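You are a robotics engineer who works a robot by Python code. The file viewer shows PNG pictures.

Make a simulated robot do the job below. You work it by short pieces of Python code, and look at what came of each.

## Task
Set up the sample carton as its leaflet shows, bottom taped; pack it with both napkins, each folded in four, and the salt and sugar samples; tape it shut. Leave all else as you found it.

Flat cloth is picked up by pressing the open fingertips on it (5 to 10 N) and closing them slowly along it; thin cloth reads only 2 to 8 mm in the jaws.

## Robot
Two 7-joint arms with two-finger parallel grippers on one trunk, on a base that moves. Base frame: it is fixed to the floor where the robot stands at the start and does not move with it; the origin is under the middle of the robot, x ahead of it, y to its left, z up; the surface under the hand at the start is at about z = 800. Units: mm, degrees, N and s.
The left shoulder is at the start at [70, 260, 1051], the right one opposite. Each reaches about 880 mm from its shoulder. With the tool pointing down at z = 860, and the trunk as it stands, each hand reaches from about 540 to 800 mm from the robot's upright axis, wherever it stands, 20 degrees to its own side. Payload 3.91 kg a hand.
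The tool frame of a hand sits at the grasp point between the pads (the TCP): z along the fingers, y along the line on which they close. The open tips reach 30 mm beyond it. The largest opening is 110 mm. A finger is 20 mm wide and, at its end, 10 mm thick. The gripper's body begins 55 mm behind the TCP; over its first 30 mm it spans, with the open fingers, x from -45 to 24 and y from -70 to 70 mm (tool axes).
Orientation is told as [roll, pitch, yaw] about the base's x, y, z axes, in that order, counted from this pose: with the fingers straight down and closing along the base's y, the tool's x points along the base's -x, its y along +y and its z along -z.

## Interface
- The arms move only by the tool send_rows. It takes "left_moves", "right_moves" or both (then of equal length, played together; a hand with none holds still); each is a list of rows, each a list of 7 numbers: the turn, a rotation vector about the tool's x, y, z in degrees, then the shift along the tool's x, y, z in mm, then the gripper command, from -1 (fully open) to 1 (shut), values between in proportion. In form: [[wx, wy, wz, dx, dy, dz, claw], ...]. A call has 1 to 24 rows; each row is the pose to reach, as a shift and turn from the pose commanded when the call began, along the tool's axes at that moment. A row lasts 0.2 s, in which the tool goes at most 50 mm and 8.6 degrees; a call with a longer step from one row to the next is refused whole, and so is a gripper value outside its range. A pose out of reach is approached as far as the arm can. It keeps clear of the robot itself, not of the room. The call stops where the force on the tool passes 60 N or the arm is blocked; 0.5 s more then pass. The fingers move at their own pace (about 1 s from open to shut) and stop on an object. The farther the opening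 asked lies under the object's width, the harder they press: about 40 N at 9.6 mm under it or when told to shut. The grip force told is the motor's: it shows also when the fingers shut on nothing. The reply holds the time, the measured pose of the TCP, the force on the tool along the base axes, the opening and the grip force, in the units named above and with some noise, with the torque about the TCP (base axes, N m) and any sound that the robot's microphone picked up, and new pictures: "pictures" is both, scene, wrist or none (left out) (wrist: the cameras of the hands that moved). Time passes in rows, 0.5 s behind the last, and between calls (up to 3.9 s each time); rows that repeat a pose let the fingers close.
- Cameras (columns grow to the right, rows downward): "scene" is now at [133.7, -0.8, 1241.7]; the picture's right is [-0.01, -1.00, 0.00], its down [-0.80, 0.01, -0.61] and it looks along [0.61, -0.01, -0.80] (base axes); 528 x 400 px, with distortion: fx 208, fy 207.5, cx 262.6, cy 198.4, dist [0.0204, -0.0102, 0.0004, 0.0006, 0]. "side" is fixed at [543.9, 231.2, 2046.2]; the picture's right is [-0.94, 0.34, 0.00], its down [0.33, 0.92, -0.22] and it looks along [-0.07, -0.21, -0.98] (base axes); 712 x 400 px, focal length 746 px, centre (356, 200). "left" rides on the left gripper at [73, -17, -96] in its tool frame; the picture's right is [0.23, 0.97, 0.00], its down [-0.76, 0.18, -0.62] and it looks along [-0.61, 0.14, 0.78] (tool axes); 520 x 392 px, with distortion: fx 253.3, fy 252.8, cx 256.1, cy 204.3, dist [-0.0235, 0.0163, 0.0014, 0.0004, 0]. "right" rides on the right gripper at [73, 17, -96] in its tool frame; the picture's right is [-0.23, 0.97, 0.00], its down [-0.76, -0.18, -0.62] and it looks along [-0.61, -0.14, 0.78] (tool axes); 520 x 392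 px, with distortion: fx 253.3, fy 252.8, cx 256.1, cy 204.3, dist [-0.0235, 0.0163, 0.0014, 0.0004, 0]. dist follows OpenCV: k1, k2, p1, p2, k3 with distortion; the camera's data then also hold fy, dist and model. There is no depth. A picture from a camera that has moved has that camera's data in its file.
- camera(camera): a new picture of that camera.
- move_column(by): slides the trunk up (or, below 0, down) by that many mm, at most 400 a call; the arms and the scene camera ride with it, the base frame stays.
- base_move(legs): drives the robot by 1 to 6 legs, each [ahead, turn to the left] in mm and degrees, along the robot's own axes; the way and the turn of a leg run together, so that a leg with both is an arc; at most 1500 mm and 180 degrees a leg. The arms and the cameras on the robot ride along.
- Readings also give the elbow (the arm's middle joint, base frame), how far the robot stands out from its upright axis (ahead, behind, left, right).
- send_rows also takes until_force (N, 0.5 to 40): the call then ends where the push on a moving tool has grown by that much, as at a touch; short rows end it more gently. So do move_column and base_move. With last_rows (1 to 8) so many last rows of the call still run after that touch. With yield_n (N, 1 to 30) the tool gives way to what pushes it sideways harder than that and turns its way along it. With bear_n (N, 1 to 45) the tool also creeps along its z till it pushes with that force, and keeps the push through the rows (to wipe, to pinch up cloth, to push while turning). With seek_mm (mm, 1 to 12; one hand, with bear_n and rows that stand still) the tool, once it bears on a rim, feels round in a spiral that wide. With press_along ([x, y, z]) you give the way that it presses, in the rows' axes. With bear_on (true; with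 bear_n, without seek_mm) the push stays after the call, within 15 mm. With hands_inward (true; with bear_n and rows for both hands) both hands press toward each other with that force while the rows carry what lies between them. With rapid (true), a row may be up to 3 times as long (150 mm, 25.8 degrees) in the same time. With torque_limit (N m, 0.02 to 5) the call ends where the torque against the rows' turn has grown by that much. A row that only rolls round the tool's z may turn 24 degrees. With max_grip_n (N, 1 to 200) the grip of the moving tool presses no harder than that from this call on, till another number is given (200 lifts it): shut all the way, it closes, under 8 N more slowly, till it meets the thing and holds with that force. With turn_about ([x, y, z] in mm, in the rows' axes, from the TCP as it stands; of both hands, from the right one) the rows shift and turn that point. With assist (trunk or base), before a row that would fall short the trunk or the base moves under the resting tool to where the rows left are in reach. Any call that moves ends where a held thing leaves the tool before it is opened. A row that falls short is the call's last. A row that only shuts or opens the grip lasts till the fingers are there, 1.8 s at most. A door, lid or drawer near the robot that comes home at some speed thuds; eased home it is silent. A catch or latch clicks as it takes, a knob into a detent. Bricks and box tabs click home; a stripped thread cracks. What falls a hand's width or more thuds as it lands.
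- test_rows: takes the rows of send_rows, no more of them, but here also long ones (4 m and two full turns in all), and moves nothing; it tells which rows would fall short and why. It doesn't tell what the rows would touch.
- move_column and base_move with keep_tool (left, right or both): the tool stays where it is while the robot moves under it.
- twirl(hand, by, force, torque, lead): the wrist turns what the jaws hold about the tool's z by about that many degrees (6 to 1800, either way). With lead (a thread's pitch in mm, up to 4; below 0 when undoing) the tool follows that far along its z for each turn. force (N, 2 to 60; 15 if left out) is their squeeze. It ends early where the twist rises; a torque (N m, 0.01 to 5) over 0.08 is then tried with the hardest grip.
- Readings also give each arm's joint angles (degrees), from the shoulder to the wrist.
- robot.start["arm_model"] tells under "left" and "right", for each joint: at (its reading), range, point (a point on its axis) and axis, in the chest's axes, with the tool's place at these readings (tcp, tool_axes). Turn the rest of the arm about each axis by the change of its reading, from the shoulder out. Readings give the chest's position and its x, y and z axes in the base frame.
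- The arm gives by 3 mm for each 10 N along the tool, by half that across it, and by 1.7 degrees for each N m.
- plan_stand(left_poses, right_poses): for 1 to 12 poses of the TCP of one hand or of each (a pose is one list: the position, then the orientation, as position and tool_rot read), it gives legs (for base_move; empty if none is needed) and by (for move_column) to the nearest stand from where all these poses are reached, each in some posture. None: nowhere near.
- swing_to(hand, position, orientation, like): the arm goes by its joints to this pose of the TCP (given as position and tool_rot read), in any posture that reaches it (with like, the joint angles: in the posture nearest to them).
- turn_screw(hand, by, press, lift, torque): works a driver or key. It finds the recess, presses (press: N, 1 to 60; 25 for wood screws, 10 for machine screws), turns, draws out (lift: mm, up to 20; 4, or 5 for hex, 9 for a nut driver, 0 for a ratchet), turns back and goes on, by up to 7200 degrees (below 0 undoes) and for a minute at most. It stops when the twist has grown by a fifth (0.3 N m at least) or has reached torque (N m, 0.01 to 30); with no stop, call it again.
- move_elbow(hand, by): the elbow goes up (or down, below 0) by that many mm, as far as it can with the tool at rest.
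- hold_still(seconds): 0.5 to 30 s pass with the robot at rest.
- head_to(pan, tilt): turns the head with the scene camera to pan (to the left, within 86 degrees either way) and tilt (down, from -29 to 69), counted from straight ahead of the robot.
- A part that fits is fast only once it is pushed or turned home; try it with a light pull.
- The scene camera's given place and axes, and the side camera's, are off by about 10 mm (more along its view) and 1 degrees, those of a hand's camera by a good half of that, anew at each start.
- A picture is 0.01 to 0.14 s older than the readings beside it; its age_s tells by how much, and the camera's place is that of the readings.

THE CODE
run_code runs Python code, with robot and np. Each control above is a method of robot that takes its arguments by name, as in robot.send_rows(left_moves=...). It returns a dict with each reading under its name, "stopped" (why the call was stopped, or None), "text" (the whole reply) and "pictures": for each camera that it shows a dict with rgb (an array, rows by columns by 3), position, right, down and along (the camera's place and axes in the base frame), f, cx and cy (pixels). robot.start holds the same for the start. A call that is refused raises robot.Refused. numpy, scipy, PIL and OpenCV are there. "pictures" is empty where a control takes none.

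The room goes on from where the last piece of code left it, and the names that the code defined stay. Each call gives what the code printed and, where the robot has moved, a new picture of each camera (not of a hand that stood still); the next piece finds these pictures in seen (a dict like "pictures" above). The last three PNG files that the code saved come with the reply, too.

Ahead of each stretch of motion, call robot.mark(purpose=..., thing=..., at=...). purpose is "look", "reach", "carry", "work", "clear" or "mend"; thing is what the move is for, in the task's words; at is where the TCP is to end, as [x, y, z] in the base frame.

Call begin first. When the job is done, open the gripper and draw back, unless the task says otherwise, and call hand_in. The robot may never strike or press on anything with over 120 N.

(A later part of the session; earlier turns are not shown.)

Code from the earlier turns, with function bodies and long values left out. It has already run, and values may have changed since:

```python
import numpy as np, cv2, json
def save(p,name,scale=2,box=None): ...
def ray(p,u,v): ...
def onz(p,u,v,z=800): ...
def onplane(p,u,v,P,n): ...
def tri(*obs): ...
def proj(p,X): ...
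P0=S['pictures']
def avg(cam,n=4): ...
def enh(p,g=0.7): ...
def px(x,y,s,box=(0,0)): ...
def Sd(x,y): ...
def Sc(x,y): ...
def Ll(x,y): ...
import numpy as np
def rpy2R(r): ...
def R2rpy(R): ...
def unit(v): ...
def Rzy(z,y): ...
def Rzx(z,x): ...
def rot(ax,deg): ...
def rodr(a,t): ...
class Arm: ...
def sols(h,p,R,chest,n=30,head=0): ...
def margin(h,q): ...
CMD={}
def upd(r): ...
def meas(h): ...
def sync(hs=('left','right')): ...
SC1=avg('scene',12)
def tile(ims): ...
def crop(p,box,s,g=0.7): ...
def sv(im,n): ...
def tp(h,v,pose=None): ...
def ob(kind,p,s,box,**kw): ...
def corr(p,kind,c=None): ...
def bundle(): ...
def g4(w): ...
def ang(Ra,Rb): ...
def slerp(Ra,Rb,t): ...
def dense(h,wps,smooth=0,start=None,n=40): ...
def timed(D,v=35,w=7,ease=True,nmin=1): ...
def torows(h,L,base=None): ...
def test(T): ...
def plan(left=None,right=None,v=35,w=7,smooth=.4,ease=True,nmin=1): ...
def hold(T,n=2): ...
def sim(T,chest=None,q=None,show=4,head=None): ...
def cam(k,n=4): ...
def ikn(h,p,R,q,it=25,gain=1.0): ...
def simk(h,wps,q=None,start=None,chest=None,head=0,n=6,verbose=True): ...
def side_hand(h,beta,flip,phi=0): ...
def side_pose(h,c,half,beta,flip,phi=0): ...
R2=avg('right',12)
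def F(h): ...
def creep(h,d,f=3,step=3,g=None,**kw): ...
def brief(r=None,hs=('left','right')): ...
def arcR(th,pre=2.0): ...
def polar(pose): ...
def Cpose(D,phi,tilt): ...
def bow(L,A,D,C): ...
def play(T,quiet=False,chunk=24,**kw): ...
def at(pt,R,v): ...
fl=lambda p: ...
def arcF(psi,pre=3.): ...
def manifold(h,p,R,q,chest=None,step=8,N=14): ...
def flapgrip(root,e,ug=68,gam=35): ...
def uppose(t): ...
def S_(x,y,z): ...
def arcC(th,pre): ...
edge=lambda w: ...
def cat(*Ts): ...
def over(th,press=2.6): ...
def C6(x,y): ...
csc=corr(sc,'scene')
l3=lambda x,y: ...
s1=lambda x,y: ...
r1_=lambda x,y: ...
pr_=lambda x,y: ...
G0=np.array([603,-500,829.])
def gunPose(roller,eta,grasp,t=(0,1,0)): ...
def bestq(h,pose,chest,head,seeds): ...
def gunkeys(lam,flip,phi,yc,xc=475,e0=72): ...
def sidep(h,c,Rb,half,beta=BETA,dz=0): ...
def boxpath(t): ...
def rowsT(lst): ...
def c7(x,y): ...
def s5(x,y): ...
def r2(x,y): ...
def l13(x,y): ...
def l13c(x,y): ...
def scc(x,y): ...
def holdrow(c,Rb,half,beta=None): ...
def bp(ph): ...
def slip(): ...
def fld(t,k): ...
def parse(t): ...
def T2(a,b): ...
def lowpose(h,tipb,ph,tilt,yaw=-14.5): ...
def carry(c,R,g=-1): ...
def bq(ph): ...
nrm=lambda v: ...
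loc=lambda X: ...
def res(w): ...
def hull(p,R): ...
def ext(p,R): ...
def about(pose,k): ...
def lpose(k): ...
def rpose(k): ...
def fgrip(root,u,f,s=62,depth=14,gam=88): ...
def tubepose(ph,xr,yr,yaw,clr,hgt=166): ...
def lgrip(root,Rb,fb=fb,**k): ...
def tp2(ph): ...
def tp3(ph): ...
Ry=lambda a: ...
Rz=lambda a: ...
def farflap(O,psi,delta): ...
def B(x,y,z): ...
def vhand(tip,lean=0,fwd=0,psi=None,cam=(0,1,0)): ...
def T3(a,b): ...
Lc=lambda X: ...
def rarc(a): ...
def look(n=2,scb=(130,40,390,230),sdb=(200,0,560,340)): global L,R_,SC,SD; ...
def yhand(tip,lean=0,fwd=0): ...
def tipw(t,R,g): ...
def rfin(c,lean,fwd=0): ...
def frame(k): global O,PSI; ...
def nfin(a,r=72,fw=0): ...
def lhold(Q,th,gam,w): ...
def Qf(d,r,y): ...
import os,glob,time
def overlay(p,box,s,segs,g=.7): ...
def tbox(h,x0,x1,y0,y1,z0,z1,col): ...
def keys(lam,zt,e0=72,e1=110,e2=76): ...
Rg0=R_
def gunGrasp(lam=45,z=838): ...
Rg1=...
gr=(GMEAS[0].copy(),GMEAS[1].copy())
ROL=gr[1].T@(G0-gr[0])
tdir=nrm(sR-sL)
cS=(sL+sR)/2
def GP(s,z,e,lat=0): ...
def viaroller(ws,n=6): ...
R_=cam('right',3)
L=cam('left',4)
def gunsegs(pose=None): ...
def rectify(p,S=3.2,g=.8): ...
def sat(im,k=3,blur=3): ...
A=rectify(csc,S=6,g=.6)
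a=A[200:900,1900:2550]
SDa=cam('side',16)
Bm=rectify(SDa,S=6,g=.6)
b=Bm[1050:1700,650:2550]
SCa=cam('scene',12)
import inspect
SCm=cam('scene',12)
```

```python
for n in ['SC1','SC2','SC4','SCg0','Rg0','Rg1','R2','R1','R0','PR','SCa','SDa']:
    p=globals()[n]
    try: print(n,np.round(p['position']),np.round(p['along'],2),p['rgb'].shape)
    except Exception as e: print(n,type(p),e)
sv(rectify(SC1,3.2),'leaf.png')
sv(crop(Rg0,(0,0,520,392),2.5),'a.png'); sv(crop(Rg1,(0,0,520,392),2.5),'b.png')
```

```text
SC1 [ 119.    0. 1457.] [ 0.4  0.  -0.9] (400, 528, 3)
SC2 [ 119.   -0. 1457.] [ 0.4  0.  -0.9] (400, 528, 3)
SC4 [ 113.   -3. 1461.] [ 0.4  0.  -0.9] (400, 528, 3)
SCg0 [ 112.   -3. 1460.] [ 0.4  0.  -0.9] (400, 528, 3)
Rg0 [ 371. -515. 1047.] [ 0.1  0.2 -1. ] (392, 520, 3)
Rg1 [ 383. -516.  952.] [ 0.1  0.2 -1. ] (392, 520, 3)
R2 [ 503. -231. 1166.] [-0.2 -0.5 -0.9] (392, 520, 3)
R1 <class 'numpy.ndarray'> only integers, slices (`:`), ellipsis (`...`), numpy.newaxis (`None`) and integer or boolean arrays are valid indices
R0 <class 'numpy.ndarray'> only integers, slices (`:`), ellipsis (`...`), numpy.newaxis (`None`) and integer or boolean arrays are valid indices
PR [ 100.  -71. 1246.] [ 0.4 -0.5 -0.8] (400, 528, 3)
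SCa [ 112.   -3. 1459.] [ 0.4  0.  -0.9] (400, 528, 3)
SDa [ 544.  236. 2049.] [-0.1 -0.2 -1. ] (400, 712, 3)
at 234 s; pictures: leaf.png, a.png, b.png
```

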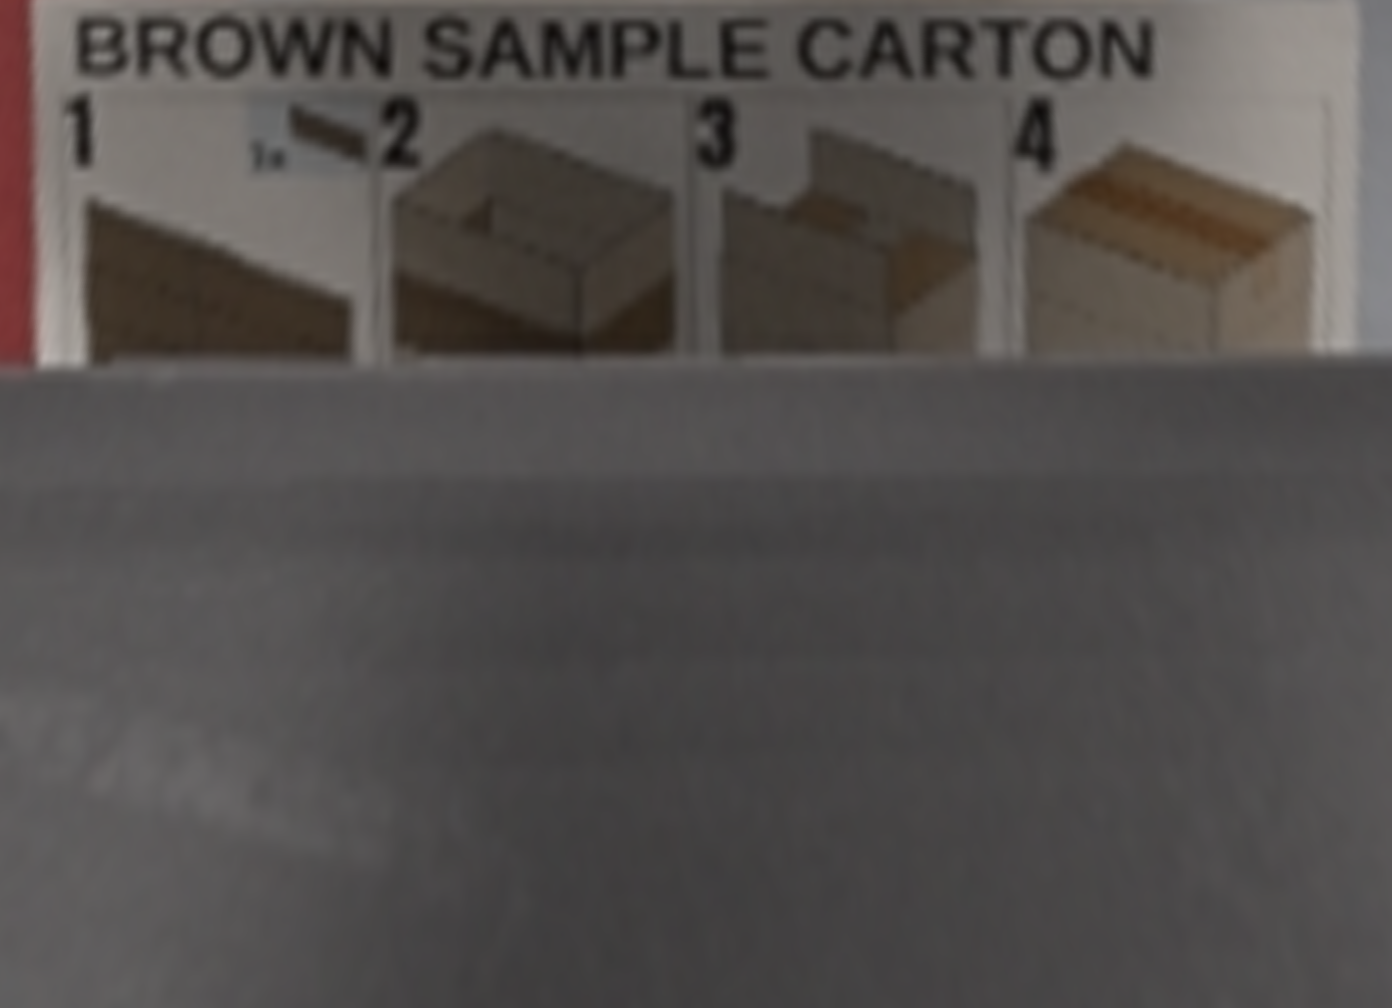

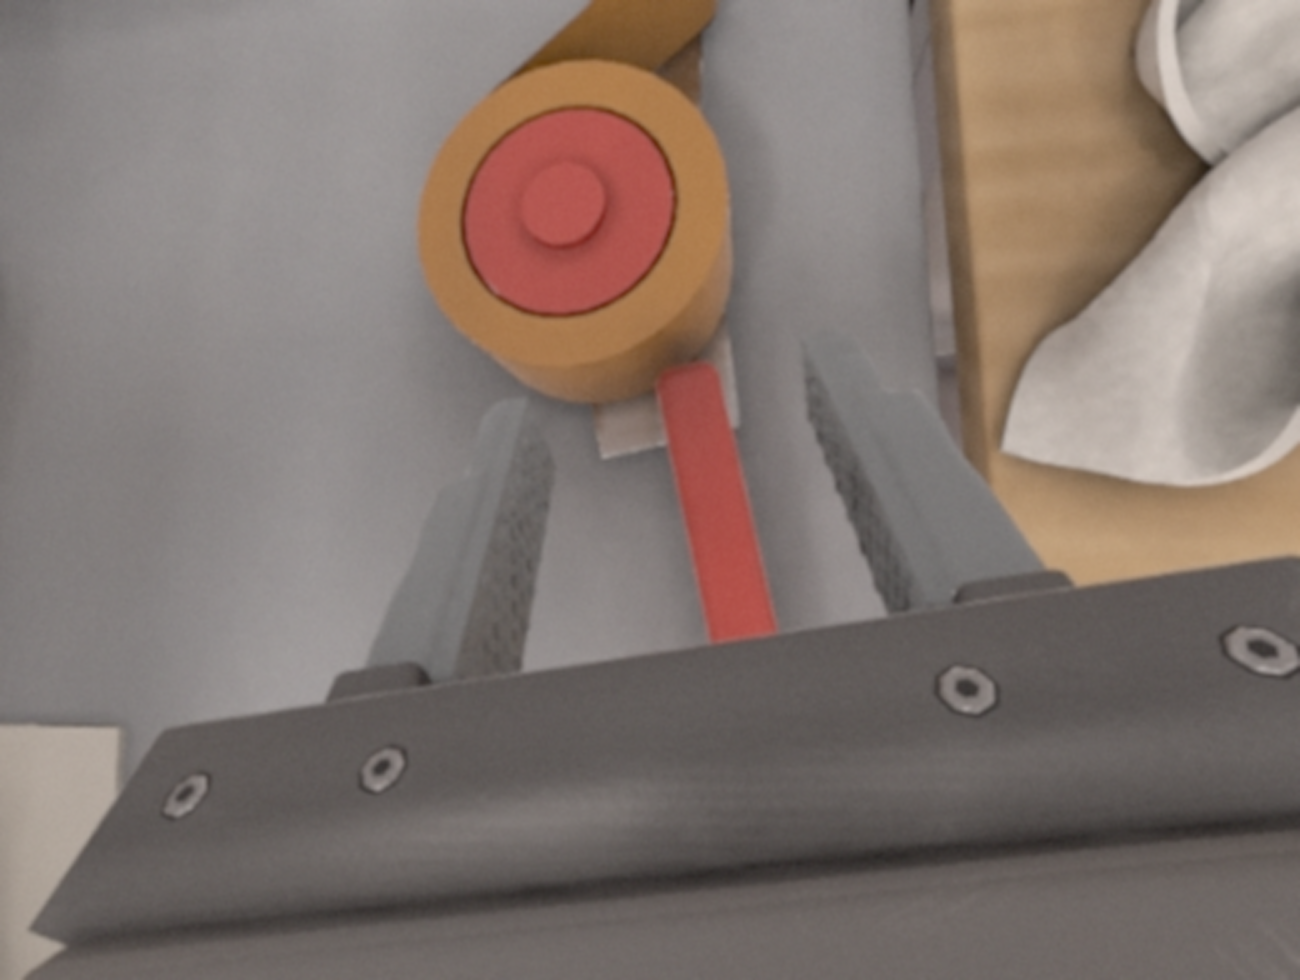

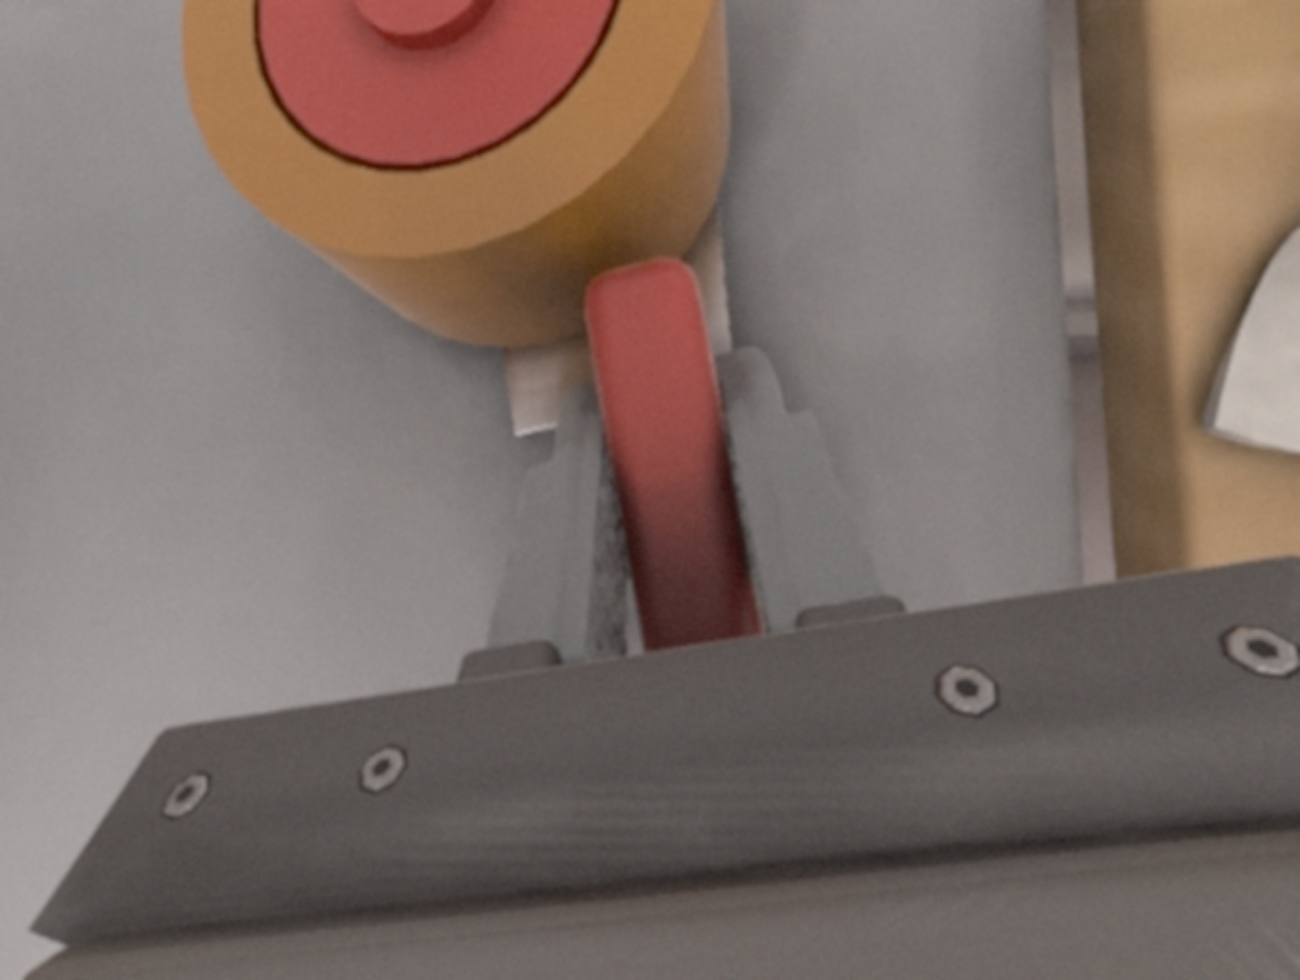

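```python
cands=[]
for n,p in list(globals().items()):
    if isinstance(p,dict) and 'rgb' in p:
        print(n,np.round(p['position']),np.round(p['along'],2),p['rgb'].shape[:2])
print(type(P0), P0.keys() if isinstance(P0,dict) else '')
sv(rectify(robot.start['pictures']['scene'],3.2),'leaf.png')
sv(crop(R2,(0,0,520,392),2.5),'a.png')
print(glob.glob('*.png'))
```

```text
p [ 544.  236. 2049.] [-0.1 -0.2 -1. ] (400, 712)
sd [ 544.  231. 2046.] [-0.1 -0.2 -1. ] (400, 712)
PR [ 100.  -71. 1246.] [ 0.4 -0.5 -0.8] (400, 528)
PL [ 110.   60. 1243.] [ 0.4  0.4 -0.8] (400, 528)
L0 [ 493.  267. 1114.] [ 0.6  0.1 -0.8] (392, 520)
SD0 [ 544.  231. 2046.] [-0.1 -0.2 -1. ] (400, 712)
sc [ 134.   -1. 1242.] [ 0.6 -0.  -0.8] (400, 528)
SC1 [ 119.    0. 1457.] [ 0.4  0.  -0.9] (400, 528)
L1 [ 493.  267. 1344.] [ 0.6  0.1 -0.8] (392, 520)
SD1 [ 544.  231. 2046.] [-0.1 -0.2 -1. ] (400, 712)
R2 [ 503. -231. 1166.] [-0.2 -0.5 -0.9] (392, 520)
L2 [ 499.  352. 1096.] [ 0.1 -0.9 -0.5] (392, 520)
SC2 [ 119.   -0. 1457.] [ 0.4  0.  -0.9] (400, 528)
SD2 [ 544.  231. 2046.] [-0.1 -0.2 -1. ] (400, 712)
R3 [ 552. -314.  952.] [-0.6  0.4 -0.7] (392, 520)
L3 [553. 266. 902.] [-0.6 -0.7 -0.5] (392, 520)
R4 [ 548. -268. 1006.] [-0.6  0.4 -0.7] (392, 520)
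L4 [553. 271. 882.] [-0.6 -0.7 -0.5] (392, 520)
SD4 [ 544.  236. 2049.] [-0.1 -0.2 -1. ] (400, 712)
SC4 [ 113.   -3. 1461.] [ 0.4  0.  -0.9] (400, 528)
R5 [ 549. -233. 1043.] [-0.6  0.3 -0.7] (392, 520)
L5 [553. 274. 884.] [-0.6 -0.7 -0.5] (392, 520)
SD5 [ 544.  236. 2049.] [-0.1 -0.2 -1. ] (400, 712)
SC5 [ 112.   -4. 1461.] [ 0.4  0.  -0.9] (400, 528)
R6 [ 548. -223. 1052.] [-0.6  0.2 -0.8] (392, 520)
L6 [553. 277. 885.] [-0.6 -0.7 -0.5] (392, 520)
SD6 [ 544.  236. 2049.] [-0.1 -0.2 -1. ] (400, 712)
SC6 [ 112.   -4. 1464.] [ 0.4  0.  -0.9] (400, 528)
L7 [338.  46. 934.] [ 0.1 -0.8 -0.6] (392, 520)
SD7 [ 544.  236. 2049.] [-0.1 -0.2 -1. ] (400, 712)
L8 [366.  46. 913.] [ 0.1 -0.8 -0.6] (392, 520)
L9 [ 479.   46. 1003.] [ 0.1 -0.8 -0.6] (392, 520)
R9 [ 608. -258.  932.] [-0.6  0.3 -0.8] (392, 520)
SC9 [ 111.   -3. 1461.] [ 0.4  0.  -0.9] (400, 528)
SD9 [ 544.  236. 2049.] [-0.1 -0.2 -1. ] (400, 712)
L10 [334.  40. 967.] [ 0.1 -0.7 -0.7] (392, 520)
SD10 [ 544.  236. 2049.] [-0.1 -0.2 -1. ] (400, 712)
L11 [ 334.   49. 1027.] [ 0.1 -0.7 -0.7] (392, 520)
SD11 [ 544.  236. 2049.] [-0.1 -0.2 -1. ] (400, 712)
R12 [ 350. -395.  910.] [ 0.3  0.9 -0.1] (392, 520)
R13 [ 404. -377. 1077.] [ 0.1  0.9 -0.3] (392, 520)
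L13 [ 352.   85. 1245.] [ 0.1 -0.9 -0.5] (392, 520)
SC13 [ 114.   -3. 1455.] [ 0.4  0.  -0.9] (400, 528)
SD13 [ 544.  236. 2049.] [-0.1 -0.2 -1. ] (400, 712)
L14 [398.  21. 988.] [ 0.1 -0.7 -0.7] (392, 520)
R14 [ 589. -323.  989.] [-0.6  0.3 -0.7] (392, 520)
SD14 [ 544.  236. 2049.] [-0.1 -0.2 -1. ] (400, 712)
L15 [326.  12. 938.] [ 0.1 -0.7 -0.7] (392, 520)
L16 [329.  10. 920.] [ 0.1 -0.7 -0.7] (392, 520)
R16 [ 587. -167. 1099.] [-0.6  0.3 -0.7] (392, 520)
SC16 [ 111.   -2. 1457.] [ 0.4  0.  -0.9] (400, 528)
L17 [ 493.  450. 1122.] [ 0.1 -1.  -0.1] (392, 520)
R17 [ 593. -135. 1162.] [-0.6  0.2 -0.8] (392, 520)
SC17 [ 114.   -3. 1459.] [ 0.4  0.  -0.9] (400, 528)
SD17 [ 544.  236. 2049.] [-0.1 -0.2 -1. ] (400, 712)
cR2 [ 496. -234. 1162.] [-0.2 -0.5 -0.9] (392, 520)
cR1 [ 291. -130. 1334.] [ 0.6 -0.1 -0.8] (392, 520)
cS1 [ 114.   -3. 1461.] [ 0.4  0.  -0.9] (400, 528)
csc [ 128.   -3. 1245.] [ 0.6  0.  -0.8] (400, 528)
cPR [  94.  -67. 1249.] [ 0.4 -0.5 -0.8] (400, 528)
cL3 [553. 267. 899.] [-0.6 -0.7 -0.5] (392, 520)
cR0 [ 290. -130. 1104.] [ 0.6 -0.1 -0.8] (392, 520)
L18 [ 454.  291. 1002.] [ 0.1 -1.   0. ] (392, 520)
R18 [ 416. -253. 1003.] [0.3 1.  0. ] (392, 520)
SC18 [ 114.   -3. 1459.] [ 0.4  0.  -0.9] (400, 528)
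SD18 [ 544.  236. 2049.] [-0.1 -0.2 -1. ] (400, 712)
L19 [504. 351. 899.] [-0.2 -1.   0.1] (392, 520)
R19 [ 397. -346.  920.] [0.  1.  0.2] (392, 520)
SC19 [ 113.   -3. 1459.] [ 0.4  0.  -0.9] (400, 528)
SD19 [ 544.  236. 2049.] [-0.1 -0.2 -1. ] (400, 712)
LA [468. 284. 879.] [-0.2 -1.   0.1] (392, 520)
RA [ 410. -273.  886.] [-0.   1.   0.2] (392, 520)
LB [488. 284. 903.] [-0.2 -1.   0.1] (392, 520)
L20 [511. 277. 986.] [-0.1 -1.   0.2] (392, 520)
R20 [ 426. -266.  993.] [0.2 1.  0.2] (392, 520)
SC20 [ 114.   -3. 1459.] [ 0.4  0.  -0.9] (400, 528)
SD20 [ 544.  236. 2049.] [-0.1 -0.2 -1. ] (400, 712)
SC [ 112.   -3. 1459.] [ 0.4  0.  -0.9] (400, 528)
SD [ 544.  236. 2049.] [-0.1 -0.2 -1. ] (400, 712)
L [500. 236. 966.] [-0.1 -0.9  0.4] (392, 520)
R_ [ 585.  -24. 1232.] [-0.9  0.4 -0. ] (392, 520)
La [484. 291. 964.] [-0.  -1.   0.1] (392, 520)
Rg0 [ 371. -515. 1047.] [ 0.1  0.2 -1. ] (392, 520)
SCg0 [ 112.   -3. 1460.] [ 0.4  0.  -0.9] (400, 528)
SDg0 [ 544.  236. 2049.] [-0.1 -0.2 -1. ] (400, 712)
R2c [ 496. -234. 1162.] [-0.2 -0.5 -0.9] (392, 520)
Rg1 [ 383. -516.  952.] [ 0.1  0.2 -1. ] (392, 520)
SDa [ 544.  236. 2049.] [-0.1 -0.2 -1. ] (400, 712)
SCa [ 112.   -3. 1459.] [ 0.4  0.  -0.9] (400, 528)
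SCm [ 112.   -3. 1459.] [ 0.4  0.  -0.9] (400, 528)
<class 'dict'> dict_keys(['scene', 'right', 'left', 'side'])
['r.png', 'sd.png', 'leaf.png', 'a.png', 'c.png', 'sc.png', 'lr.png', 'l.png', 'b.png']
at 234 s; pictures: leaf.png, a.png
```

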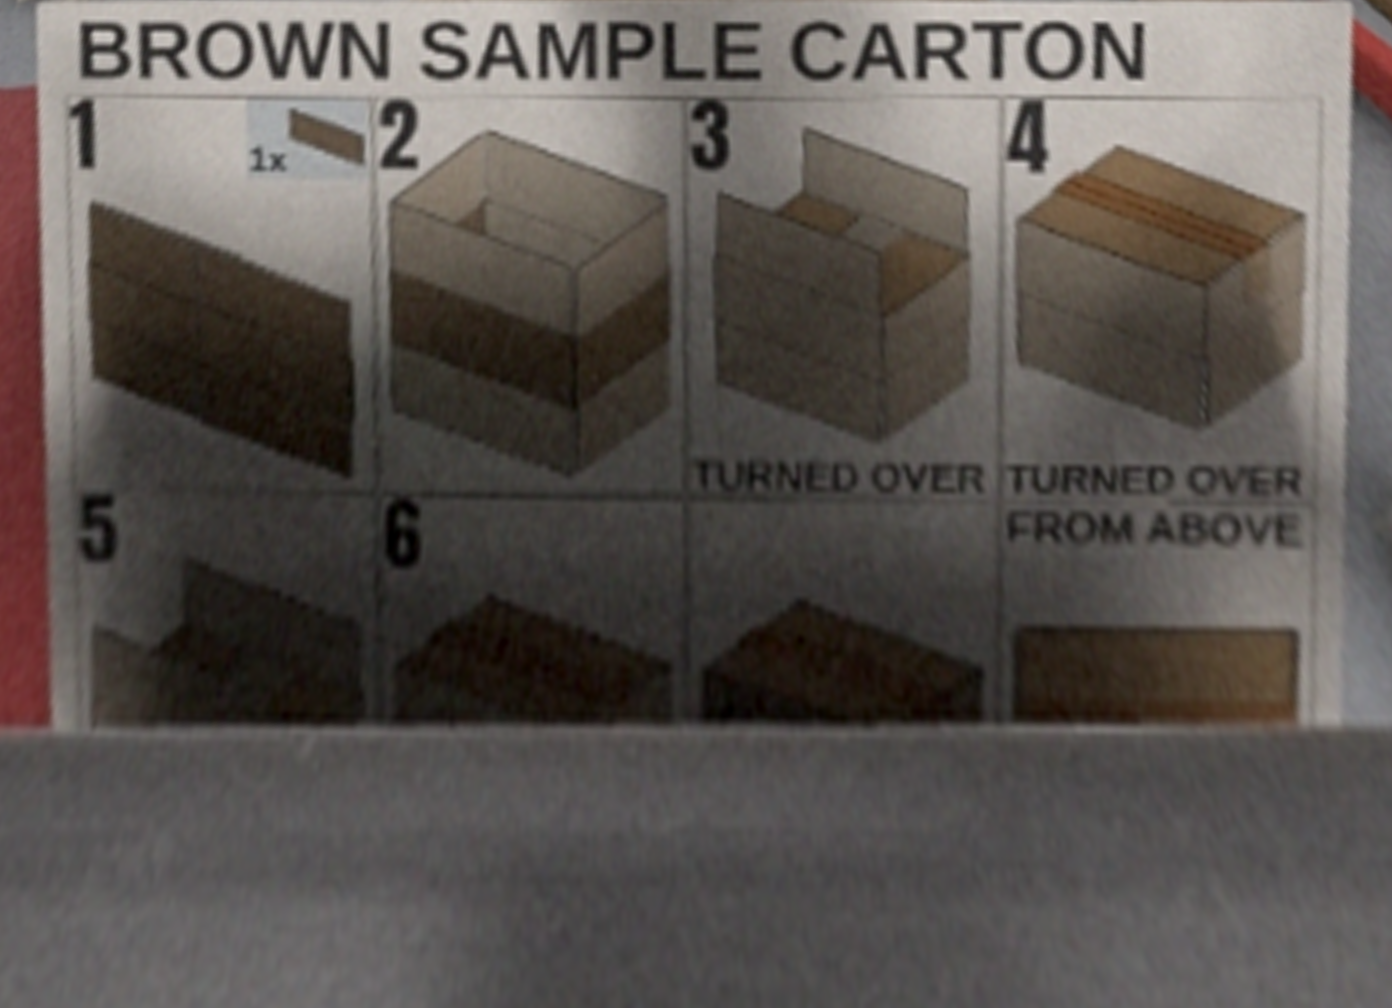

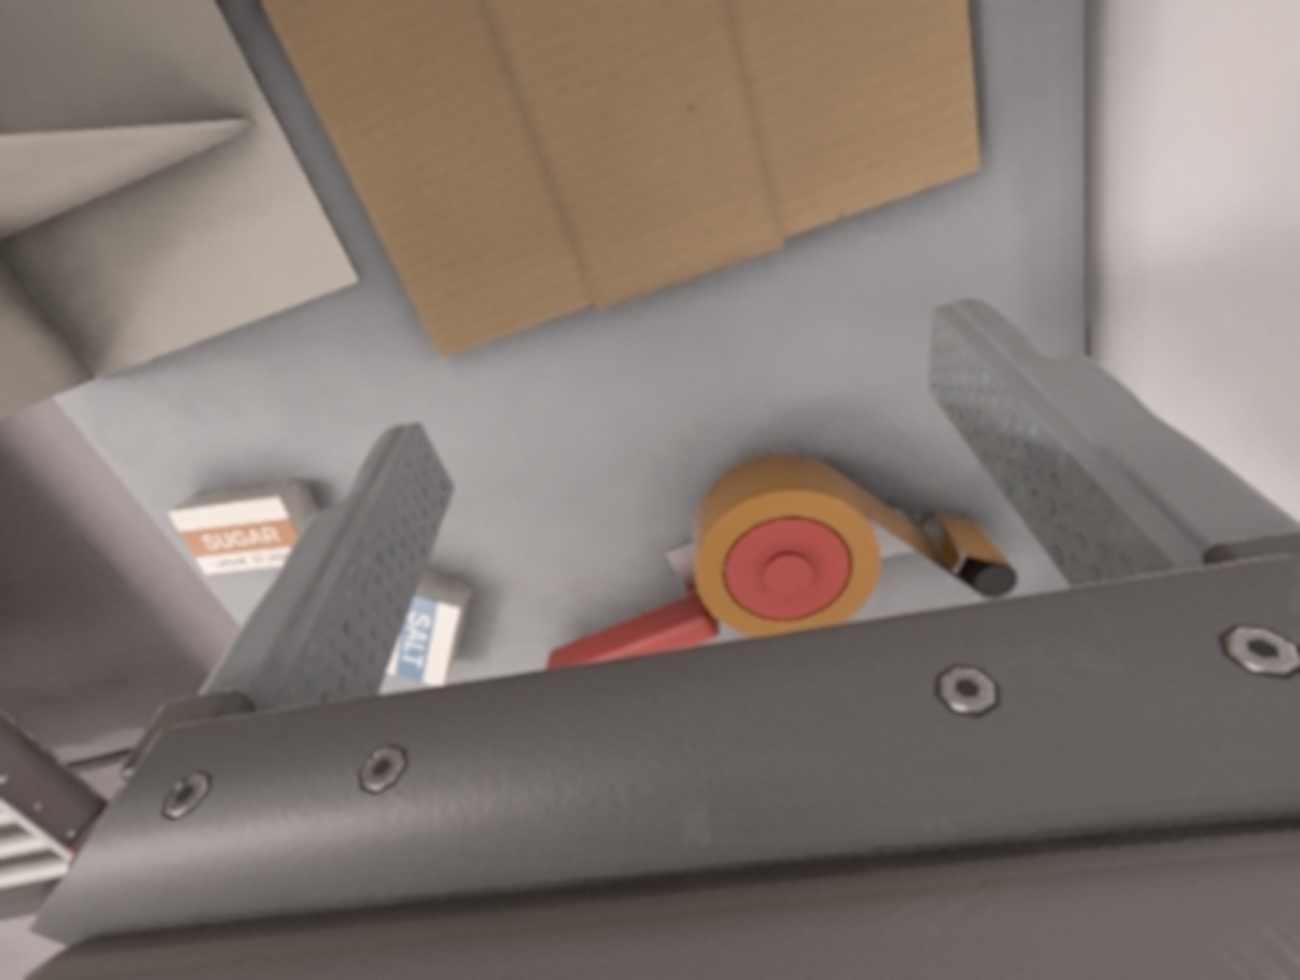

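```python
p,R=meas('right'); M=R@gr[1].T; Wg=lambda X:p+M@(np.array(X,float)-gr[0]); Wi=lambda X:gr[0]+M.T@(np.array(X)-p)
nl=np.cross([0,0,1],tdir)
SZ=lambda X:np.array([(np.array(X)-cS)@tdir,(np.array(X)-cS)@nl,X[2]]).round(1)
print('cS',cS,'G0',G0)
im=overlay(SCm,(175,60,265,170),12,gunsegs()); sv(im,'a.png')
for nme,(x,y) in dict(top_trail=(458,210),top_lead=(588,303),mid_trail=(350,372),tip_trail=(415,535),tip_lead=(447,545)).items():
    u,v=px(x,y,5,(130,40)); X=onplane(SCm,u,v,Wg([603,-500,800]),M@[0,0,1]); print(nme,Wi(X).round(1),SZ(X))
print('roller',SZ(Wg([603,-500,829])),'hub',SZ(Wg([491,-460,829])))
pl_,Rl_=meas('left')
for q in ([24,0,-55],[-22,0,-55],[-45,0,-57],[10,50,30],[10,-50,30]): print(q,SZ(pl_+Rl_@q))
sv(overlay(L,(150,130,370,290),6,gunsegs()),'l.png')
print(F('left'),F('right'))
```

```text
cS [465.1   3.4   0. ] G0 [ 603. -500.  829.]
top_trail [ 416.5 -460.7  800. ] [ -60.5  -29.  1227.7]
top_lead [ 423.4 -513.1  800. ] [ -17.9  -28.6 1196.3]
mid_trail [ 515.8 -444.2  800. ] [-122.8  -27.4 1148.6]
tip_trail [ 605.2 -496.5  800. ] [-120.1  -25.5 1045.1]
tip_lead [ 601.6 -512.5  800. ] [-104.3  -25.5 1040.5]
roller [-115.9    3.5 1045.9] hub [ -96.9    1.3 1163.3]
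[24, 0, -55] [-185.    10.  1004.5]
[-22, 0, -55] [-174.3    9.5 1049.2]
[-45, 0, -57] [-170.9    9.4 1072.1]
[10, 50, 30] [-97.1  56.4 998.3]
[10, -50, 30] [-101.3  -43.5  998.2]
[ 1.   0.2 18. ] [ 0.5 -0.1 -4. ]
at 234 s; pictures: a.png, l.png
```

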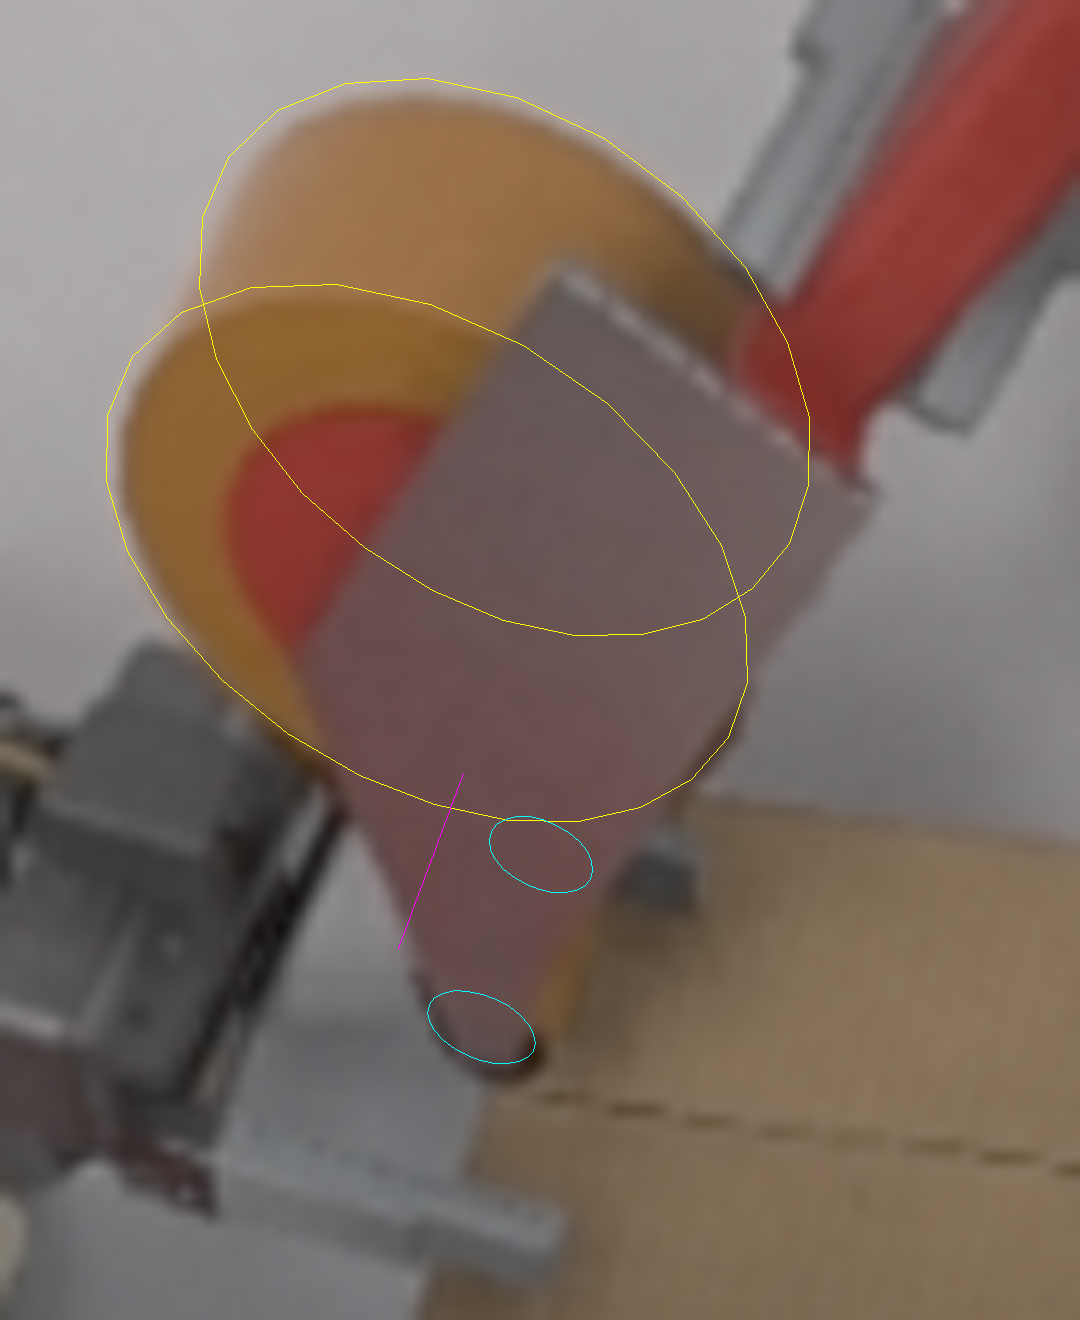

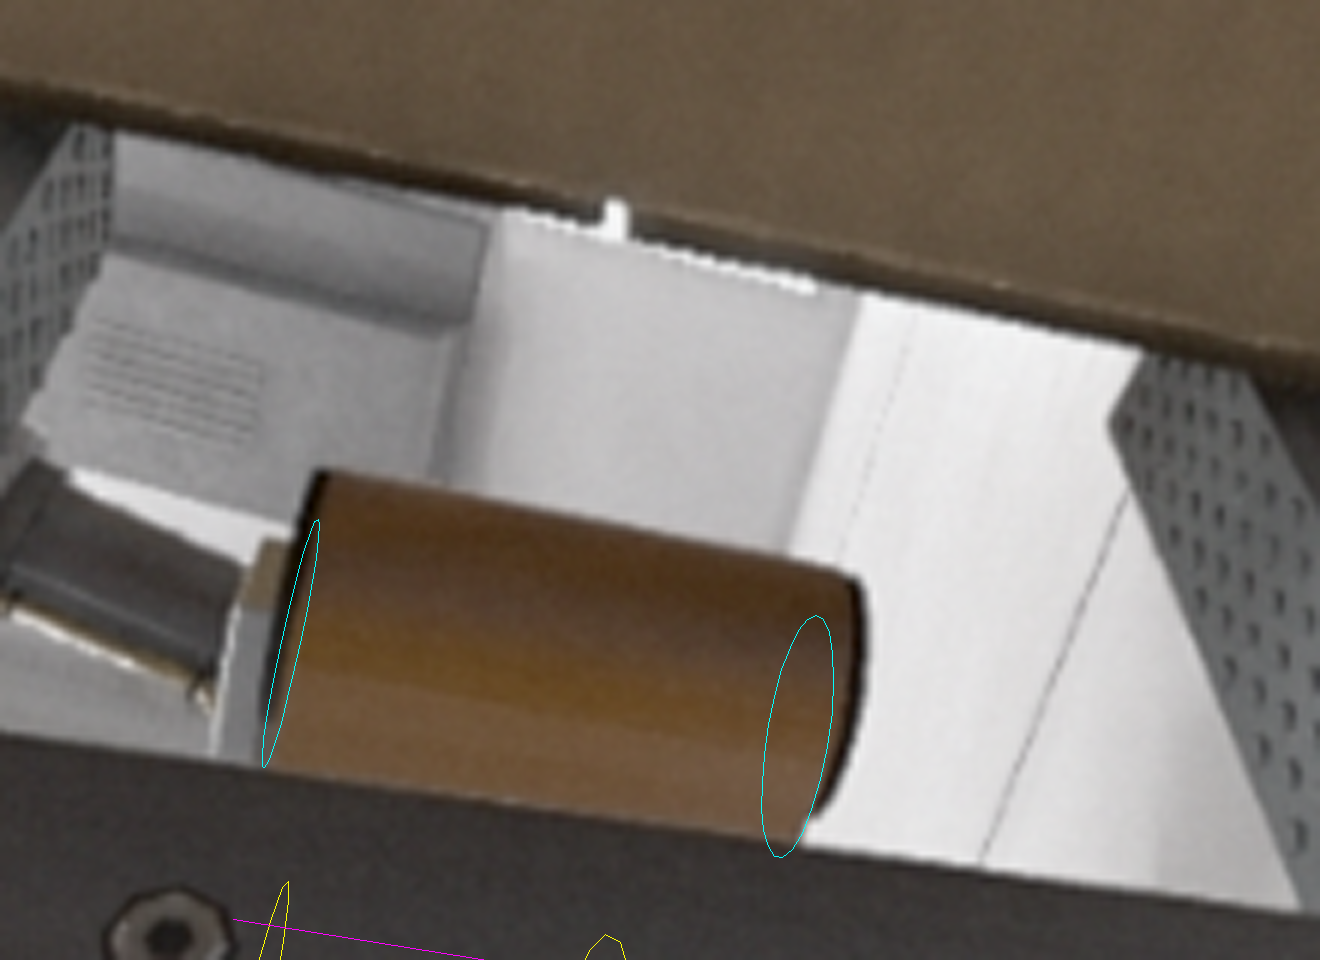

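```python
bx=(150,130)
u,v=px(616,225,6,bx); X=onplane(L,u,v,cS-126.6*tdir,tdir); print('gap',SZ(X))
for x,y in((330,470),(850,575)):
    u,v=px(x,y,6,bx); X=onplane(L,u,v,cS-108*tdir,tdir); print('tape edge',SZ(X))
pc_,Rc_=CMD['right']; print('cmd roller',SZ(pc_+Rc_@ROL),'meas',SZ(p+R@ROL),ang(R,Rc_))
def gw(s,z,e,lat=-4): P_,R_2=GP(s,z,e,lat); return (P_,R_2,1)
W_=[gw(-147,1017,80),gw(-125,1012,80),gw(-60,1012,105),gw(60,1012,105),gw(128,1012,80),gw(145,997,66),gw(145,950,66),gw(160,940,90),gw(175,935,115)]
simk('right',W_)
```

```text
gap [-126.6   -0.4  997.6]
tape edge [-108.   -20.2 1031.4]
tape edge [-108.    30.1 1032.4]
cmd roller [-116.   -0. 1045.] meas [-115.9    3.5 1045.9] 1.0504003882140587
  r 1 err 0 marg 33 [104, 10, -99, 77, -48, 65, -2] el [ 437. -297. 1364.] j5 [ 561.  -99. 1359.] j6 [ 595.  -61. 1300.]
  r 2 err 0 marg 34 [104, 13, -99, 80, -48, 64, -3] el [ 434. -318. 1362.] j5 [ 558. -120. 1355.] j6 [ 591.  -82. 1295.]
  r 3 err 0 marg 20 [119, -3, -122, 68, -40, 84, 13] el [ 407. -212. 1444.] j5 [ 551.  -33. 1400.] j6 [ 604.  -11. 1348.]
  r 4 err 0 marg 22 [122, 12, -121, 84, -55, 79, -3] el [ 397. -313. 1462.] j5 [ 538. -133. 1411.] j6 [ 582. -129. 1348.]
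  r 5 err 0 marg 23 [117, 42, -117, 98, -61, 73, -28] el [ 343. -493. 1400.] j5 [ 513. -337. 1366.] j6 [ 545. -331. 1295.]
  r 6 err 0 marg 22 [111, 50, -122, 97, -62, 76, -48] el [ 319. -534. 1359.] j5 [ 509. -410. 1301.] j6 [ 531. -410. 1227.]
  r 7 err 0 marg 22 [105, 50, -121, 95, -62, 72, -52] el [ 330. -531. 1330.] j5 [ 516. -410. 1256.] j6 [ 531. -410. 1180.]
  r 8 err 0 marg 21 [114, 37, -122, 98, -62, 67, -27] el [ 366. -469. 1391.] j5 [ 525. -310. 1325.] j6 [ 549. -312. 1251.]
  r 9 err 0 marg 17 [119, 15, -130, 91, -63, 72, -11] el [ 405. -334. 1439.] j5 [ 540. -168. 1343.] j6 [ 572. -184. 1274.]
at 234 s; pictures: none, as the robot has not moved
```

```python
LAT=-4.5
def gw(s,z,e,lat=None): P_,R_2=GP(s,z,e,LAT if lat is None else lat); return (P_,R_2,1)
def rol(): p,R=meas('right'); return SZ(p+R@ROL)
def Fs(h): f=F(h); return np.array([f@tdir,f@nl,f[2]]).round(1)
robot.mark(purpose='reach',thing='tape gun roller on the carton\'s bottom seam',at=fl(gw(-139,1010,80)[0]))
T=plan(right=[gw(-136,1034,80),gw(-146,1019,80)],v=12,w=3)
r=play(T,until_force=5)
print(rol(),Fs('right'),Fs('left'))
if not r['stopped']:
    r=creep('right',14*tdir+[0,0,-16],f=5,step=1.5)
print(rol(),Fs('right'),Fs('left'))
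look(); sv(overlay(L,(110,90,410,320),4,gunsegs()),'l.png')
```

```text
NOTE ['stops so far: 1, the hardest at 67 N']
stopped: None | clock 236.0
R [477.4, 45.3, 1198.3] [-48.3, -33.1, -158.8] F [0.5, 0.0, -4.0] M [-0.34, 0.07, 0.01] w 21.8 39.9 q [102, 10, -94, 75, -58, 62, -8]
[-147.    -3.2 1020.7] [-0.1  0.5 -4. ] [ 0.8  0.9 18. ]
NOTE ['heard: rip', 'stops so far: 1, the hardest at 67 N']
stopped: None | clock 239.3
R [475.6, 32.7, 1183.2] [-49.8, -32.4, -158.0] F [1.3, 3.6, -1.8] M [0.51, -0.13, 0.04] w 21.8 40.0 q [100, 12, -93, 78, -57, 61, -9]
[-138.7   -2.9 1008.2] [-3.8  0.6 -1.8] [ 0.7  1.1 18. ]
at 239 s; pictures: scene, right, side, sc.png, sd.png, l.png
```

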